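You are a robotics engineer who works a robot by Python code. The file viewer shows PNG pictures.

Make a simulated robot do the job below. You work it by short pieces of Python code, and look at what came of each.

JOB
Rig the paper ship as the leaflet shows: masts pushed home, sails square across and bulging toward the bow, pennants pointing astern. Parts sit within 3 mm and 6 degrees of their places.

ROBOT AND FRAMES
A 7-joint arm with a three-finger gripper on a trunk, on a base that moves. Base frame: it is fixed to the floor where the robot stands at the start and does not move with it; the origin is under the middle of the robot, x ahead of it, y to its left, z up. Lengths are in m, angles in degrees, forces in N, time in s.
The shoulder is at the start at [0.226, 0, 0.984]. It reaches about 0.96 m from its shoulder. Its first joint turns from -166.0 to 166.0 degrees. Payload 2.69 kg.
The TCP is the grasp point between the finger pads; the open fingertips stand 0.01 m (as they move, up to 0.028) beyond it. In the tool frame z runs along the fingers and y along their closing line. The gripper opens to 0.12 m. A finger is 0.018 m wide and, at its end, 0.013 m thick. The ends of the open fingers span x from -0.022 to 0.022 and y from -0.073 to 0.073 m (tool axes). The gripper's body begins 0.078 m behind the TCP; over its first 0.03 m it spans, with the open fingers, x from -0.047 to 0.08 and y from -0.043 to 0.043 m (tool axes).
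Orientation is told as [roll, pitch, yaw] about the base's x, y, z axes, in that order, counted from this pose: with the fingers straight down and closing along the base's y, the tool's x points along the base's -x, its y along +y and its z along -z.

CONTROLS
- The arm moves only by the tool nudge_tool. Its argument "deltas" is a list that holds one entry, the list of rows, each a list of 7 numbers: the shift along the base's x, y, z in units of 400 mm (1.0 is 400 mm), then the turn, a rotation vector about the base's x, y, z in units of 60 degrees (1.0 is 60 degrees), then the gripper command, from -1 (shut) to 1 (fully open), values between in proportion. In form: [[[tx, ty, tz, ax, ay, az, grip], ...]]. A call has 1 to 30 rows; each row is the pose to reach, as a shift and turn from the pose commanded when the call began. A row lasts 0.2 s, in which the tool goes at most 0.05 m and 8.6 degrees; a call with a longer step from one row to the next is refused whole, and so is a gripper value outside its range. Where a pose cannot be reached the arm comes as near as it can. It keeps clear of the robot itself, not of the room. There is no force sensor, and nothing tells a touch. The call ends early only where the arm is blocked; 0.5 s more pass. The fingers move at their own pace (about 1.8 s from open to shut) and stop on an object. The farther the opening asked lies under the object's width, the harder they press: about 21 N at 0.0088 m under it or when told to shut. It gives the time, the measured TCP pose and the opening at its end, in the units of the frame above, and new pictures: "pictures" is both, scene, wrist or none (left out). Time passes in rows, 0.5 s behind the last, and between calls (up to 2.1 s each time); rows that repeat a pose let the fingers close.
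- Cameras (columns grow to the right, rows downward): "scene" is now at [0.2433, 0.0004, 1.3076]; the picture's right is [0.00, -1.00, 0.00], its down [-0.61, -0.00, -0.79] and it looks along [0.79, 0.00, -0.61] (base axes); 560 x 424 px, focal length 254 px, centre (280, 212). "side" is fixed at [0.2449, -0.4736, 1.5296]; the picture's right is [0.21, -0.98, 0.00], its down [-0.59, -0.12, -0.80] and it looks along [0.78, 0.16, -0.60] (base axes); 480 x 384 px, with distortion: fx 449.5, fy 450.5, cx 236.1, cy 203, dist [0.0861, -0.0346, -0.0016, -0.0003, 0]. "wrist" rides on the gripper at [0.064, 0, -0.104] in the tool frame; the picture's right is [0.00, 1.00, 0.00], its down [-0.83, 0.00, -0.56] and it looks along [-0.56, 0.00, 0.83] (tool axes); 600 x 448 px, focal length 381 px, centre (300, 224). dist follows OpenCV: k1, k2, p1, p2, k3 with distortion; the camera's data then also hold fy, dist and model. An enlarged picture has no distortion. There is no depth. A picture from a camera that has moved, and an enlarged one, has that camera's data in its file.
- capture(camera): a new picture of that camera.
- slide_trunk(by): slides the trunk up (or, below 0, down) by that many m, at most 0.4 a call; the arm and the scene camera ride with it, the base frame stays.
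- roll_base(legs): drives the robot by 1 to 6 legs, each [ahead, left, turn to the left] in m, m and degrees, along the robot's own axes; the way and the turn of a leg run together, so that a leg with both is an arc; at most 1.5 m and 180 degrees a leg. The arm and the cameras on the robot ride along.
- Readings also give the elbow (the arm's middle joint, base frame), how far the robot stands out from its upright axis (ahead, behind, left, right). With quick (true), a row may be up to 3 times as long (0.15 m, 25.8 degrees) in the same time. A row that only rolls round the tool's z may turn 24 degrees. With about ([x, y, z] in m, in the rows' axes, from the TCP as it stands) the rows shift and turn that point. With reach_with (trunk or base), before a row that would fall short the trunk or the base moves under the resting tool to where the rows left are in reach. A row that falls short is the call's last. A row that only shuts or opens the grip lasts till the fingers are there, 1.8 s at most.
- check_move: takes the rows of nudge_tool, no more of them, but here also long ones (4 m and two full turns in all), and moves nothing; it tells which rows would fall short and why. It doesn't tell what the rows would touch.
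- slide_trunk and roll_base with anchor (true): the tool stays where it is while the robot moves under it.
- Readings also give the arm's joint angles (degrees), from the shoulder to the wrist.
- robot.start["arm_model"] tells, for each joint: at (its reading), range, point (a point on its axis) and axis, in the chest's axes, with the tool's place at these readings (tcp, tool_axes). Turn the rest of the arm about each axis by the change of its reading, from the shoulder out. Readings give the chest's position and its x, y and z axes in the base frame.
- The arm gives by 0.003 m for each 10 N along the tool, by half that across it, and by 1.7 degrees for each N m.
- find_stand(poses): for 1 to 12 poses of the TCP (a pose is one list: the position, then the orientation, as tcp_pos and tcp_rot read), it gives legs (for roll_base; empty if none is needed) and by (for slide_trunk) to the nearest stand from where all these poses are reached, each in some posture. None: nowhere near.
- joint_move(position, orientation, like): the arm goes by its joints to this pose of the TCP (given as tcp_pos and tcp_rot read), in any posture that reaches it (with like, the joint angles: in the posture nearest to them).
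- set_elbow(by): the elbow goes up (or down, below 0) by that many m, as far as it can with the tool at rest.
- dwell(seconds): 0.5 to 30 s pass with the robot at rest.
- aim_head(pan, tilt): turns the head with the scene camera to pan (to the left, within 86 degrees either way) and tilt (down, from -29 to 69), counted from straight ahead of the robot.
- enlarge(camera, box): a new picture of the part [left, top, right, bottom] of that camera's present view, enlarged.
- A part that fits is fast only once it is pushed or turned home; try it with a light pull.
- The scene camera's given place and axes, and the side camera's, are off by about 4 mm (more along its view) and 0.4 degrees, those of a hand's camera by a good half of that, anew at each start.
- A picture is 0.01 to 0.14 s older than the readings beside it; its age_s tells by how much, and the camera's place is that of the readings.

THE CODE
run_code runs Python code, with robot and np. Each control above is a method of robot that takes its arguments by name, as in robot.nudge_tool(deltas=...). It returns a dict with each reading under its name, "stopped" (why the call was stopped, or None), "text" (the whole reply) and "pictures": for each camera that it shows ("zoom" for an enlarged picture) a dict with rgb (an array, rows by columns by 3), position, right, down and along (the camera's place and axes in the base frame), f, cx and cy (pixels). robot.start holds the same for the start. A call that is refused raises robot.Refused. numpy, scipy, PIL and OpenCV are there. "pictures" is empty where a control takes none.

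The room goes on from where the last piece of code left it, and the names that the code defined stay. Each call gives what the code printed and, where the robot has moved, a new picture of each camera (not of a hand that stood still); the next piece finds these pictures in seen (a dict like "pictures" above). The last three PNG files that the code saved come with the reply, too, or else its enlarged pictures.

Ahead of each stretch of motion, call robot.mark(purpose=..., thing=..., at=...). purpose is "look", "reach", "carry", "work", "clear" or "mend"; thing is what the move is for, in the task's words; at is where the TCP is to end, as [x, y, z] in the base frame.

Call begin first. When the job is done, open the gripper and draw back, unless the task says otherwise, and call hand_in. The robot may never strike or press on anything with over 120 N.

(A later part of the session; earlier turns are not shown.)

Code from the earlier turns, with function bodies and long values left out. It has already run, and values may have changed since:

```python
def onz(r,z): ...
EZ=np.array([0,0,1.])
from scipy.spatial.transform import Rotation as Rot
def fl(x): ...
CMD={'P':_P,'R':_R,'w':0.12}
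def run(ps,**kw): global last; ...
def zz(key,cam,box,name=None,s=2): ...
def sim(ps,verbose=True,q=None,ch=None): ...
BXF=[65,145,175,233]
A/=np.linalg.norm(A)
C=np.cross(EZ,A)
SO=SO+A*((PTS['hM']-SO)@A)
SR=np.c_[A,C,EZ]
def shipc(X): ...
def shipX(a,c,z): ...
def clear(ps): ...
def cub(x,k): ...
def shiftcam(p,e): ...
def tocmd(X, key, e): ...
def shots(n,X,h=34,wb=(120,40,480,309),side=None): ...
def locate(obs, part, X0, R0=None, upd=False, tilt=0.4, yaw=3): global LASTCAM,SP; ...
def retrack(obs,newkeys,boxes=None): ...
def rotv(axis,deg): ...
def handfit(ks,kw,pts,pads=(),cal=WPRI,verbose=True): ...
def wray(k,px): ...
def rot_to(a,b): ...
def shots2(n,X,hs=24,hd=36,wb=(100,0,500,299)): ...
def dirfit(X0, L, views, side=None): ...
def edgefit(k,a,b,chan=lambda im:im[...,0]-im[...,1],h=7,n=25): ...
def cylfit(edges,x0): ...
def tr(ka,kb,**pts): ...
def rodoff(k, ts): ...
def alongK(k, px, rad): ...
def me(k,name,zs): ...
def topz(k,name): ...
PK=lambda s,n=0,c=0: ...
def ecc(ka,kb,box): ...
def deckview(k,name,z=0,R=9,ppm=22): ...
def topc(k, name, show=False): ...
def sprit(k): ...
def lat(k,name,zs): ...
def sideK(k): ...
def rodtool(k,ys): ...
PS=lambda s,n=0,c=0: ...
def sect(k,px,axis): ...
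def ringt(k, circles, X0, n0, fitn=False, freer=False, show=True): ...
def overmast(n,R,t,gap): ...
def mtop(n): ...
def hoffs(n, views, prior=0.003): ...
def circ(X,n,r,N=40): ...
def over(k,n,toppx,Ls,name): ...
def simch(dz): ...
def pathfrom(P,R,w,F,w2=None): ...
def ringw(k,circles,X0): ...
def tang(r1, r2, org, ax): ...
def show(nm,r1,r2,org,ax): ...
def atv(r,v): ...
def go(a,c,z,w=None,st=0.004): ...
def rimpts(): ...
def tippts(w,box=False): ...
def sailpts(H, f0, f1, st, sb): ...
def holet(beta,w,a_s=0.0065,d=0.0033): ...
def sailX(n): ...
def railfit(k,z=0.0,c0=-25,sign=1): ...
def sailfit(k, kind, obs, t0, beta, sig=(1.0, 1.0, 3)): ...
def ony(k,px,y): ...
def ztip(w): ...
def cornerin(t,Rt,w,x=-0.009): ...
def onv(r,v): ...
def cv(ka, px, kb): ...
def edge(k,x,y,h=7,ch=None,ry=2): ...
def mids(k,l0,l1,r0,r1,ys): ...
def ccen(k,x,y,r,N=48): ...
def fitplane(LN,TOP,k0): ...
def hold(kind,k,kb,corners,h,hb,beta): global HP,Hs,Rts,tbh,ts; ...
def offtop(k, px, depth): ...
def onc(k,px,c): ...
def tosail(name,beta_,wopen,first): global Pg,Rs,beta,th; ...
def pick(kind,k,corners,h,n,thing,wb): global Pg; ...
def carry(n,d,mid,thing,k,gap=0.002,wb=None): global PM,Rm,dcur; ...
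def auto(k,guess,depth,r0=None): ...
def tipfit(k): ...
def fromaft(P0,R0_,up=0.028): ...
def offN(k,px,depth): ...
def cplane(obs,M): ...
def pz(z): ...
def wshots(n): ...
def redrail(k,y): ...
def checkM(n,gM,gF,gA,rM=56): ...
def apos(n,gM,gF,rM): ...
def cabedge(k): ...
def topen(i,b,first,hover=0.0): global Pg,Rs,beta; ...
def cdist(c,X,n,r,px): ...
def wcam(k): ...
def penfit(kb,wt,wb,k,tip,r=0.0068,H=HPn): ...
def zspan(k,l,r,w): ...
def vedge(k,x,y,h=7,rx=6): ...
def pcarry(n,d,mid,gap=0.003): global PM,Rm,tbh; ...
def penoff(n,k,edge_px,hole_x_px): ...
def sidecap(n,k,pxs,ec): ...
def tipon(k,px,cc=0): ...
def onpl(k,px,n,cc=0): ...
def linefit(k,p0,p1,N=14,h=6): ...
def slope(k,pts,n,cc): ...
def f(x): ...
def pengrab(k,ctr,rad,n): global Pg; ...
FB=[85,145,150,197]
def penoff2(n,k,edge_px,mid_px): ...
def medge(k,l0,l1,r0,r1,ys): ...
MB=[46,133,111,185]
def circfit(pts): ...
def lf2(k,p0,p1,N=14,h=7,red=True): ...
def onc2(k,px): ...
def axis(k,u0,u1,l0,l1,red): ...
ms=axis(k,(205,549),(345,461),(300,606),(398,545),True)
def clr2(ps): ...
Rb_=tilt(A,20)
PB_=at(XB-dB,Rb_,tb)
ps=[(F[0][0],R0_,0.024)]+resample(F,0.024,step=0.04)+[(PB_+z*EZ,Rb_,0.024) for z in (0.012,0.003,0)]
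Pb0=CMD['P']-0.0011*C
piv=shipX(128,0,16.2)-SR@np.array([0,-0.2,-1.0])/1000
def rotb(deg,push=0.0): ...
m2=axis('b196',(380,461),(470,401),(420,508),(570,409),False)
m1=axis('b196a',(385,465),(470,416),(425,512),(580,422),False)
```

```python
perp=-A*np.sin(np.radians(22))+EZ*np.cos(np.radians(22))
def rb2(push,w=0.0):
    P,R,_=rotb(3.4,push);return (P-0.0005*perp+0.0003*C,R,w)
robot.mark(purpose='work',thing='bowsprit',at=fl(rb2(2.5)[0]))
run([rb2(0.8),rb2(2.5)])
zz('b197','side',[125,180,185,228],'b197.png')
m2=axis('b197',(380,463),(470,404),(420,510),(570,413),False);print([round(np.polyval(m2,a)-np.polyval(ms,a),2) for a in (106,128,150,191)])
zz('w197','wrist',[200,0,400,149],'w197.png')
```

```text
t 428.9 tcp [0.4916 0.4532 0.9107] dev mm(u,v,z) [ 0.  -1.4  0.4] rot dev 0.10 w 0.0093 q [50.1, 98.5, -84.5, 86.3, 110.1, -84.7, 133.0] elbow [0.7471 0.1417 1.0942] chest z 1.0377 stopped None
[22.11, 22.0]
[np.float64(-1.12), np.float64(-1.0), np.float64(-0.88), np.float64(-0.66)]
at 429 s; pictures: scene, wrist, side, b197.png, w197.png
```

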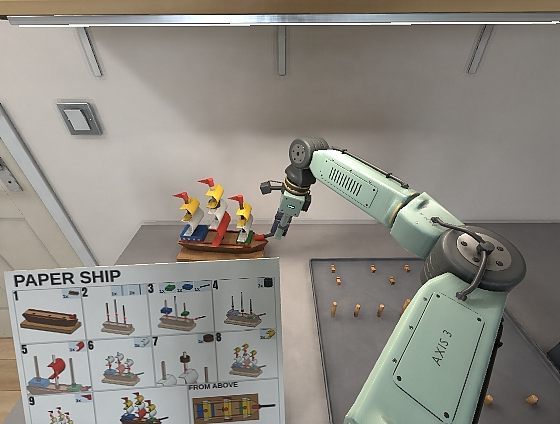

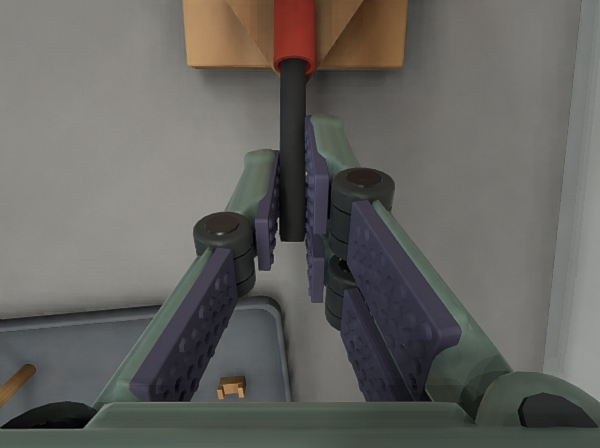

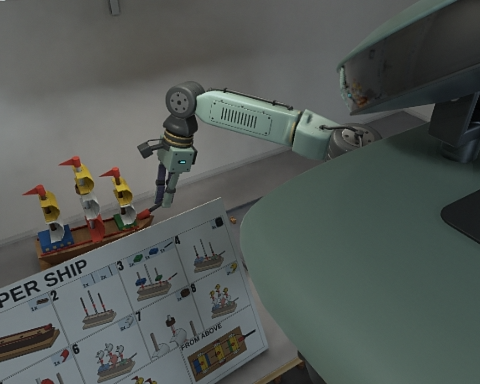

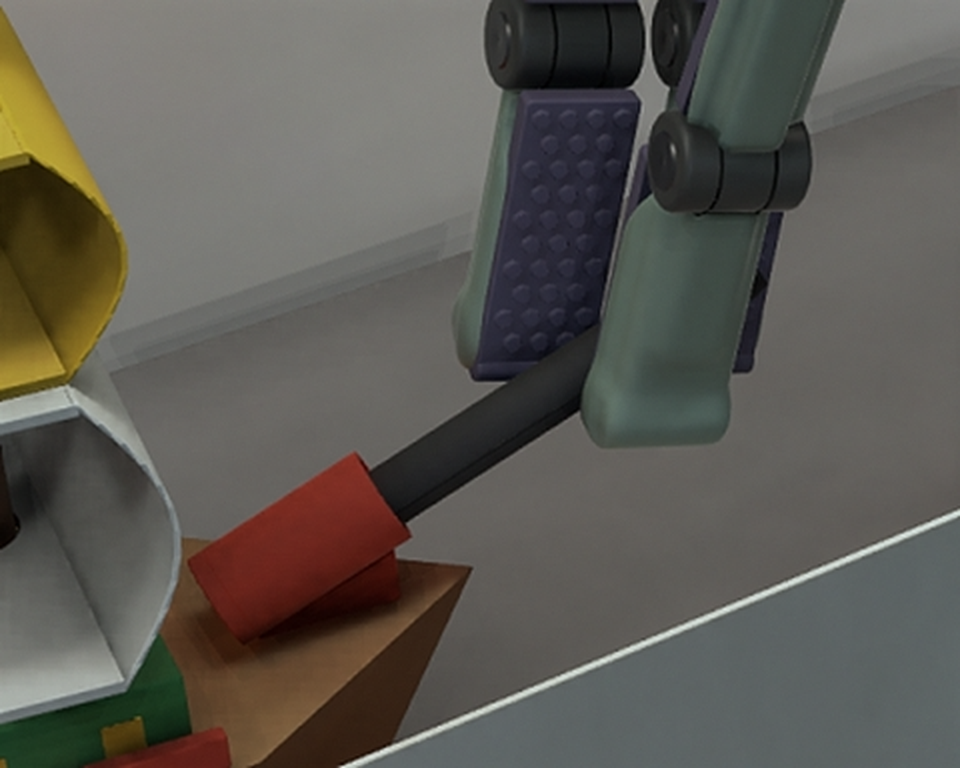

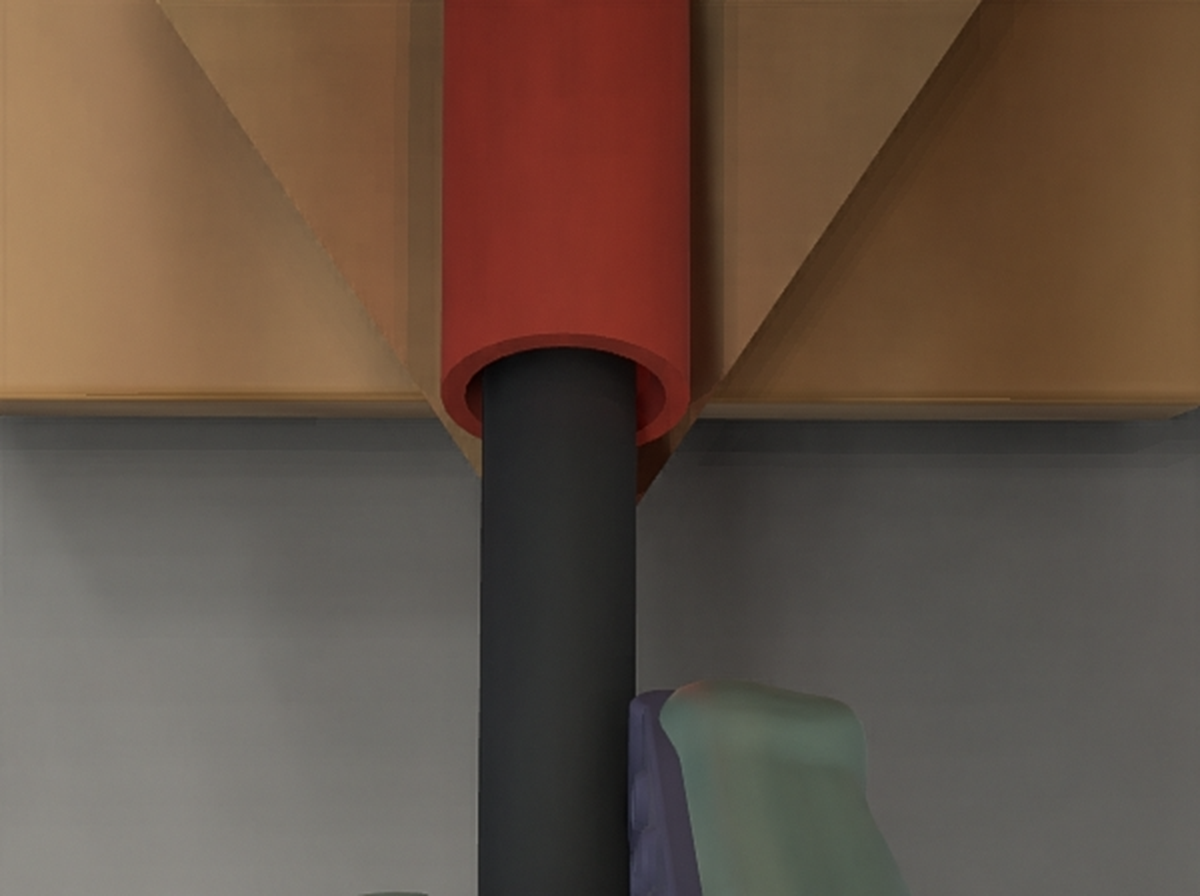

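```python
P0,R0_=CMD['P'].copy(),CMD['R'].copy();Pend=P0+0.09*EZ+0.11*A-0.04*C
robot.mark(purpose='clear',thing='bowsprit',at=fl(Pend))
ps=[(P0,R0_,0.022),(P0+0.018*EZ+0.004*A,R0_,0.05),(P0+0.045*EZ+0.02*A,R0_,0.12),(P0+0.07*EZ+0.05*A-0.012*C,R0_,0.12),(P0+0.085*EZ+0.085*A-0.028*C,R0_,0.12),(Pend,R0_,0.12)]
sim(ps);clear(ps);clr2(ps)
run(ps)
zz('b198','side',[125,180,185,228],'b198.png');zz('f198','side',BXF);print(tipfit('f198'))
zz('d198','side',[15,140,180,272],'d198.png')
```

```text
sim: n 6 q [ 64. 103. -76.  87. 117. -95. 125.] elbow [0.7924 0.0729 1.1297] min elbow z 1.093 leaf 0.196 err 0.0000 wrist top 1.226 margin 20
hand: leaflet 0.165 masts mm {'A': np.float64(196.8), 'M': np.float64(117.8), 'F': np.float64(50.2)} lowest z 0.8781
clear of fore rig and socket 13.9 mm
t 431.0 tcp [0.5955 0.4018 0.9997] dev mm(u,v,z) [-1.6 -2.  -0.6] rot dev 0.24 w 0.1197 q [63.6, 103.6, -76.3, 87.6, 117.3, -94.5, 125.6] elbow [0.7944 0.0713 1.1337] chest z 1.0384 stopped None
[ 23.55  33.45 191.72]
at 431 s; pictures: scene, wrist, side, b198.png, d198.png
```

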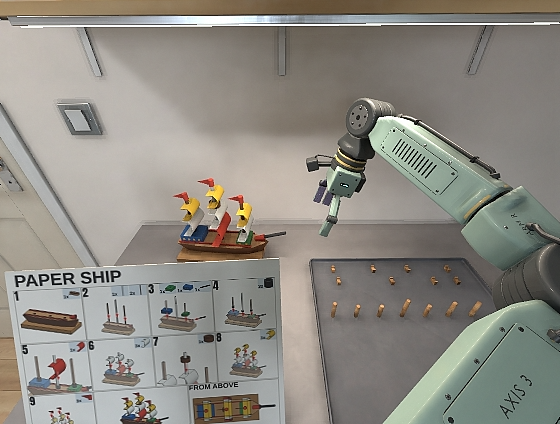

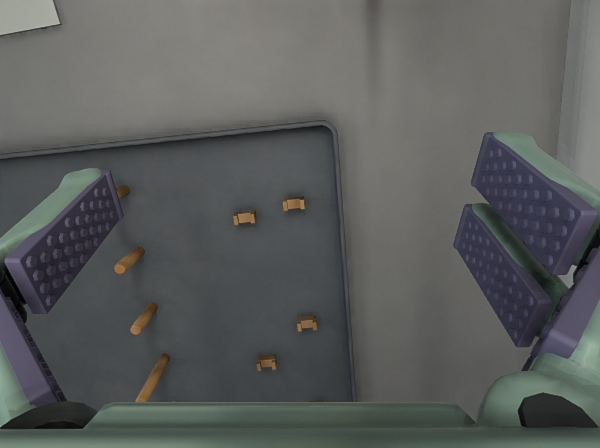

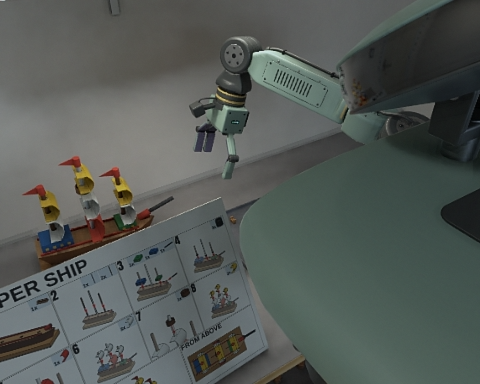

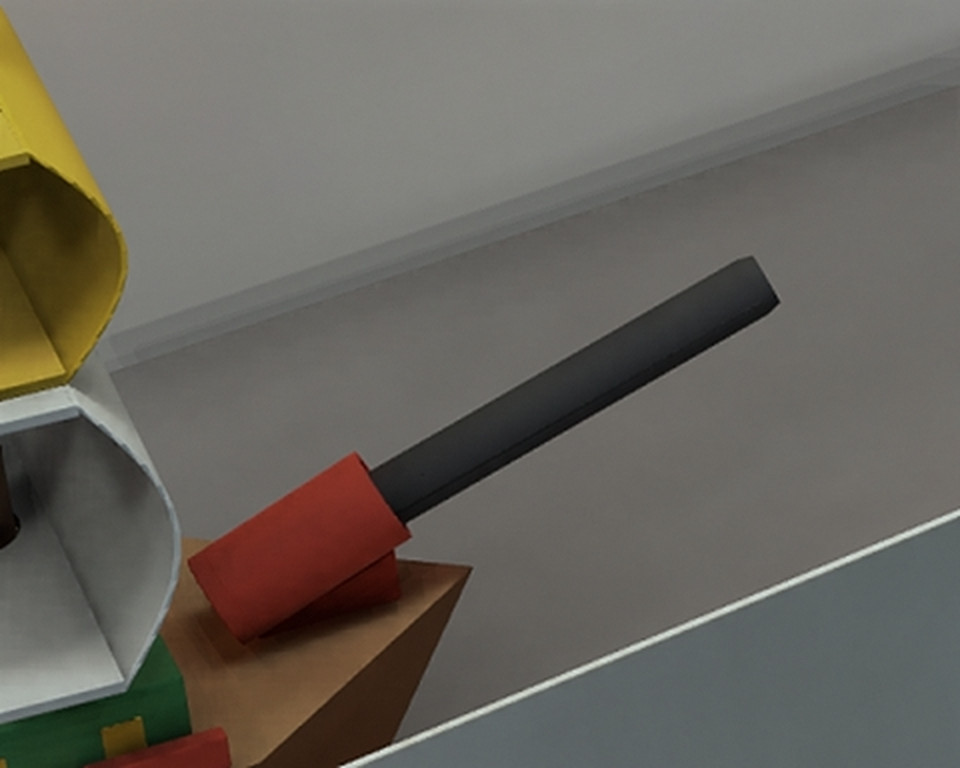

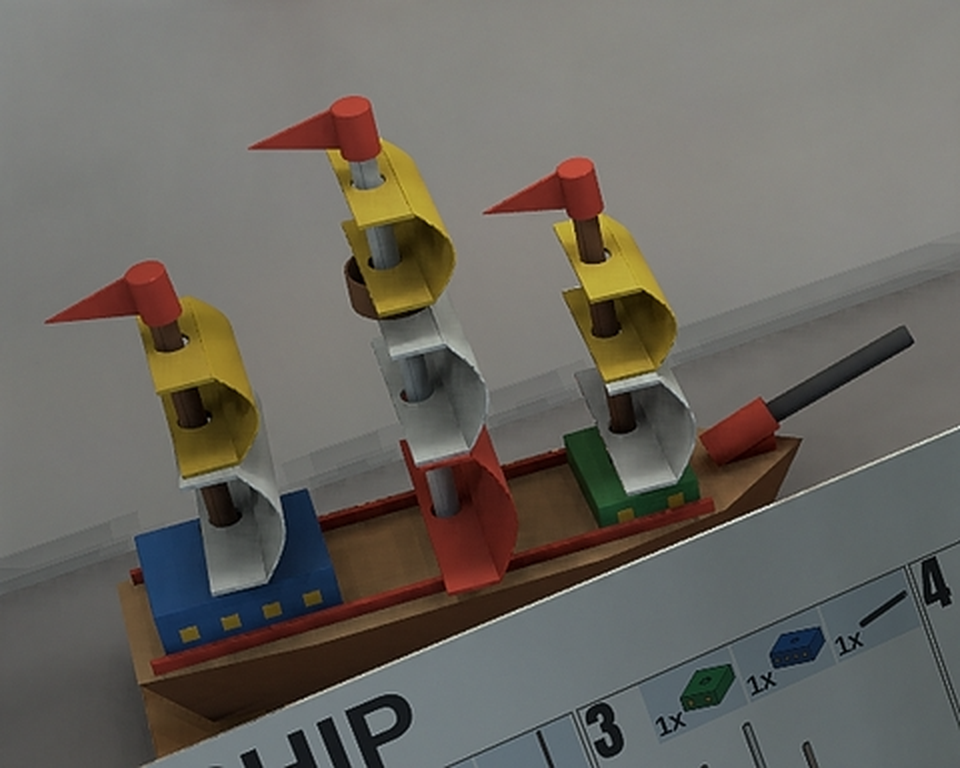

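```python
zz('eA','side',[10,160,75,212],'eA.png');zz('eM','side',MB);zz('eF','side',FB);zz('eAb','side',[18,180,50,206])
print('aft mast',[medge(k,(444,535),(455,575),(517,535),(529,575),(545,555)).tolist() for k in ('d181','d183','eA')])
print('main mast',[medge(k,(421,470),(435,530),(497,470),(510,530),(520,)).tolist() for k in ('d190','eM')])
print('fore mast',[medge(k,(426,420),(443,520),(490,420),(508,520),(500,520)).tolist() for k in ('d186','eF')])
k='eAb';print('droop aft',(slope(k,linefit(k,(140,438),(370,304),h=9),'A',0.75)[0]+slope(k,linefit(k,(160,455),(580,414),h=9),'A',-0.75)[0])/2)
k='eF';print('droop fore',(slope(k,linefit(k,(222,458),(345,389)),'F',0.75)[0]+slope(k,linefit(k,(230,467),(405,456)),'F',-0.75)[0])/2)
k='eM';print('droop main',(slope(k,linefit(k,(190,467),(320,404)),'M',0.75)[0]+slope(k,linefit(k,(200,477),(365,477)),'M',-0.75)[0])/2)
m3=axis('b198',(385,464),(725,267),(425,511),(760,315),False);print('bowsprit low at middle',round((np.polyval(m3,148.6)-np.polyval(ms,148.6))*np.cos(np.radians(22)),2))
zz('eS','scene',[150,160,300,273],'eS.png');zz('eL','scene',[0,250,230,423],'eL.png')
```

```text
aft mast [[484.96, 487.76], [484.83, 487.87], [484.77, 487.73]]
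main mast [[469.99], [469.94]]
fore mast [[472.42, 476.21], [472.4, 476.12]]
droop aft 4.386322153466009
droop fore 3.6290432200435525
droop main -0.27858872497197584
[18.33, 18.33]
bowsprit low at middle -2.13
at 431 s; pictures: eA.png, eS.png, eL.png
```

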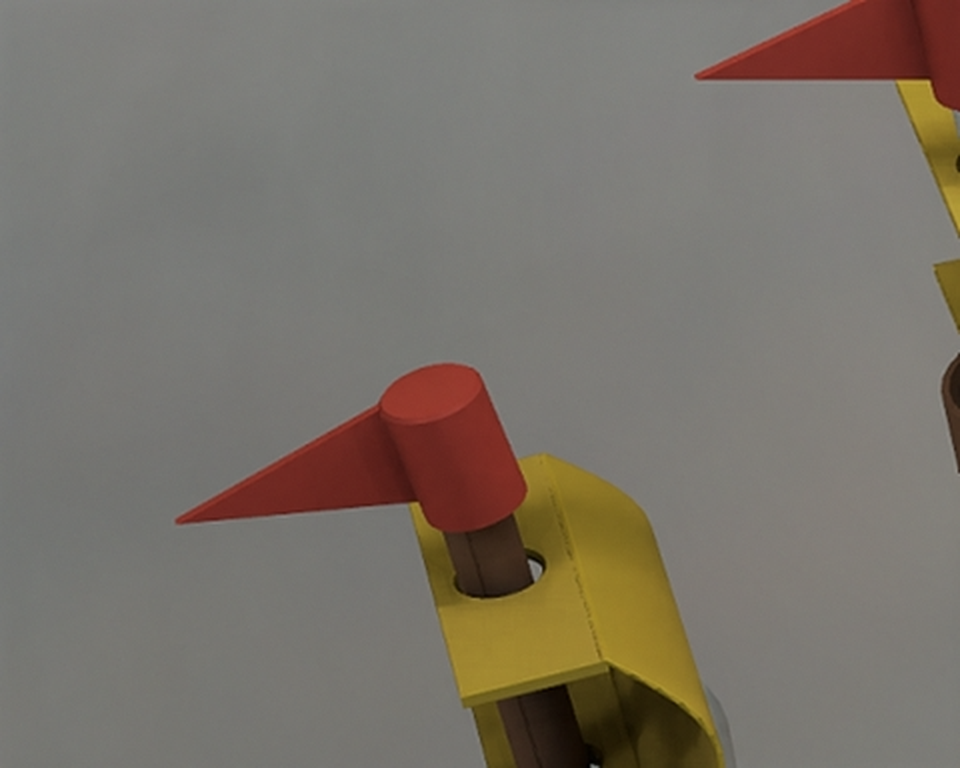

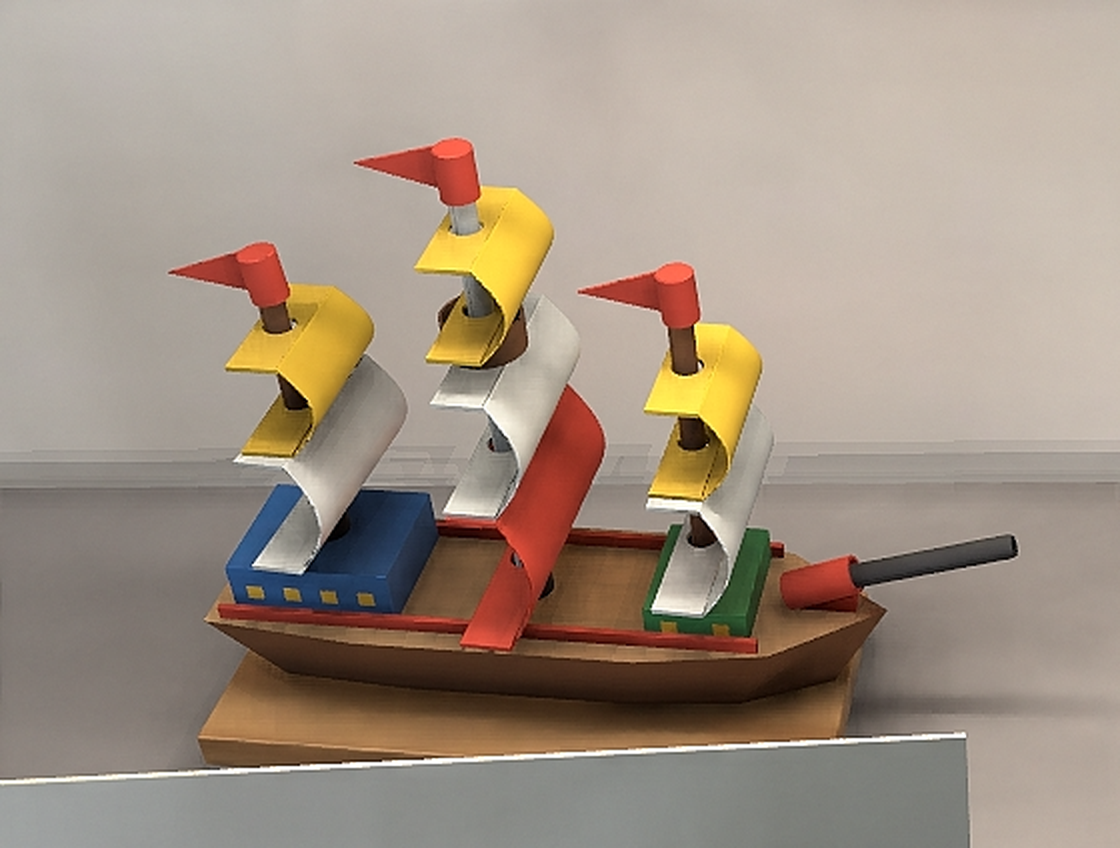

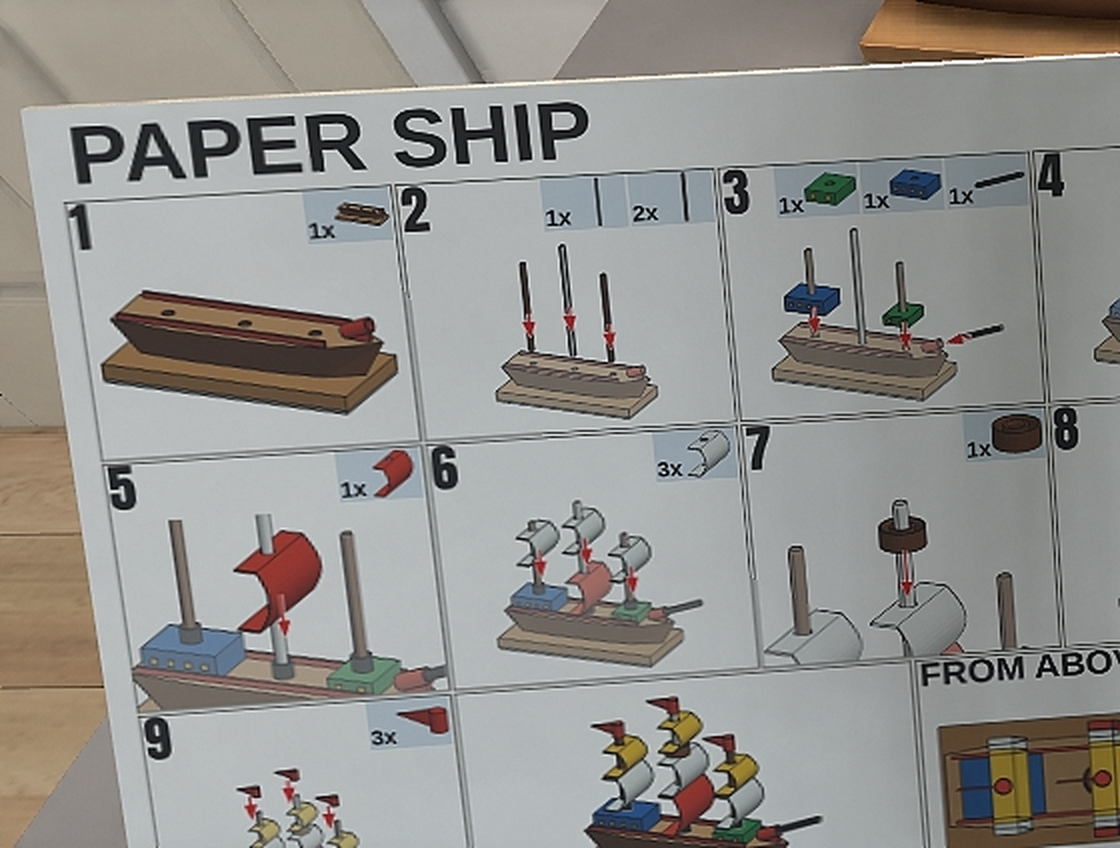

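Request:
hand_in()

```text
Handed in.
```

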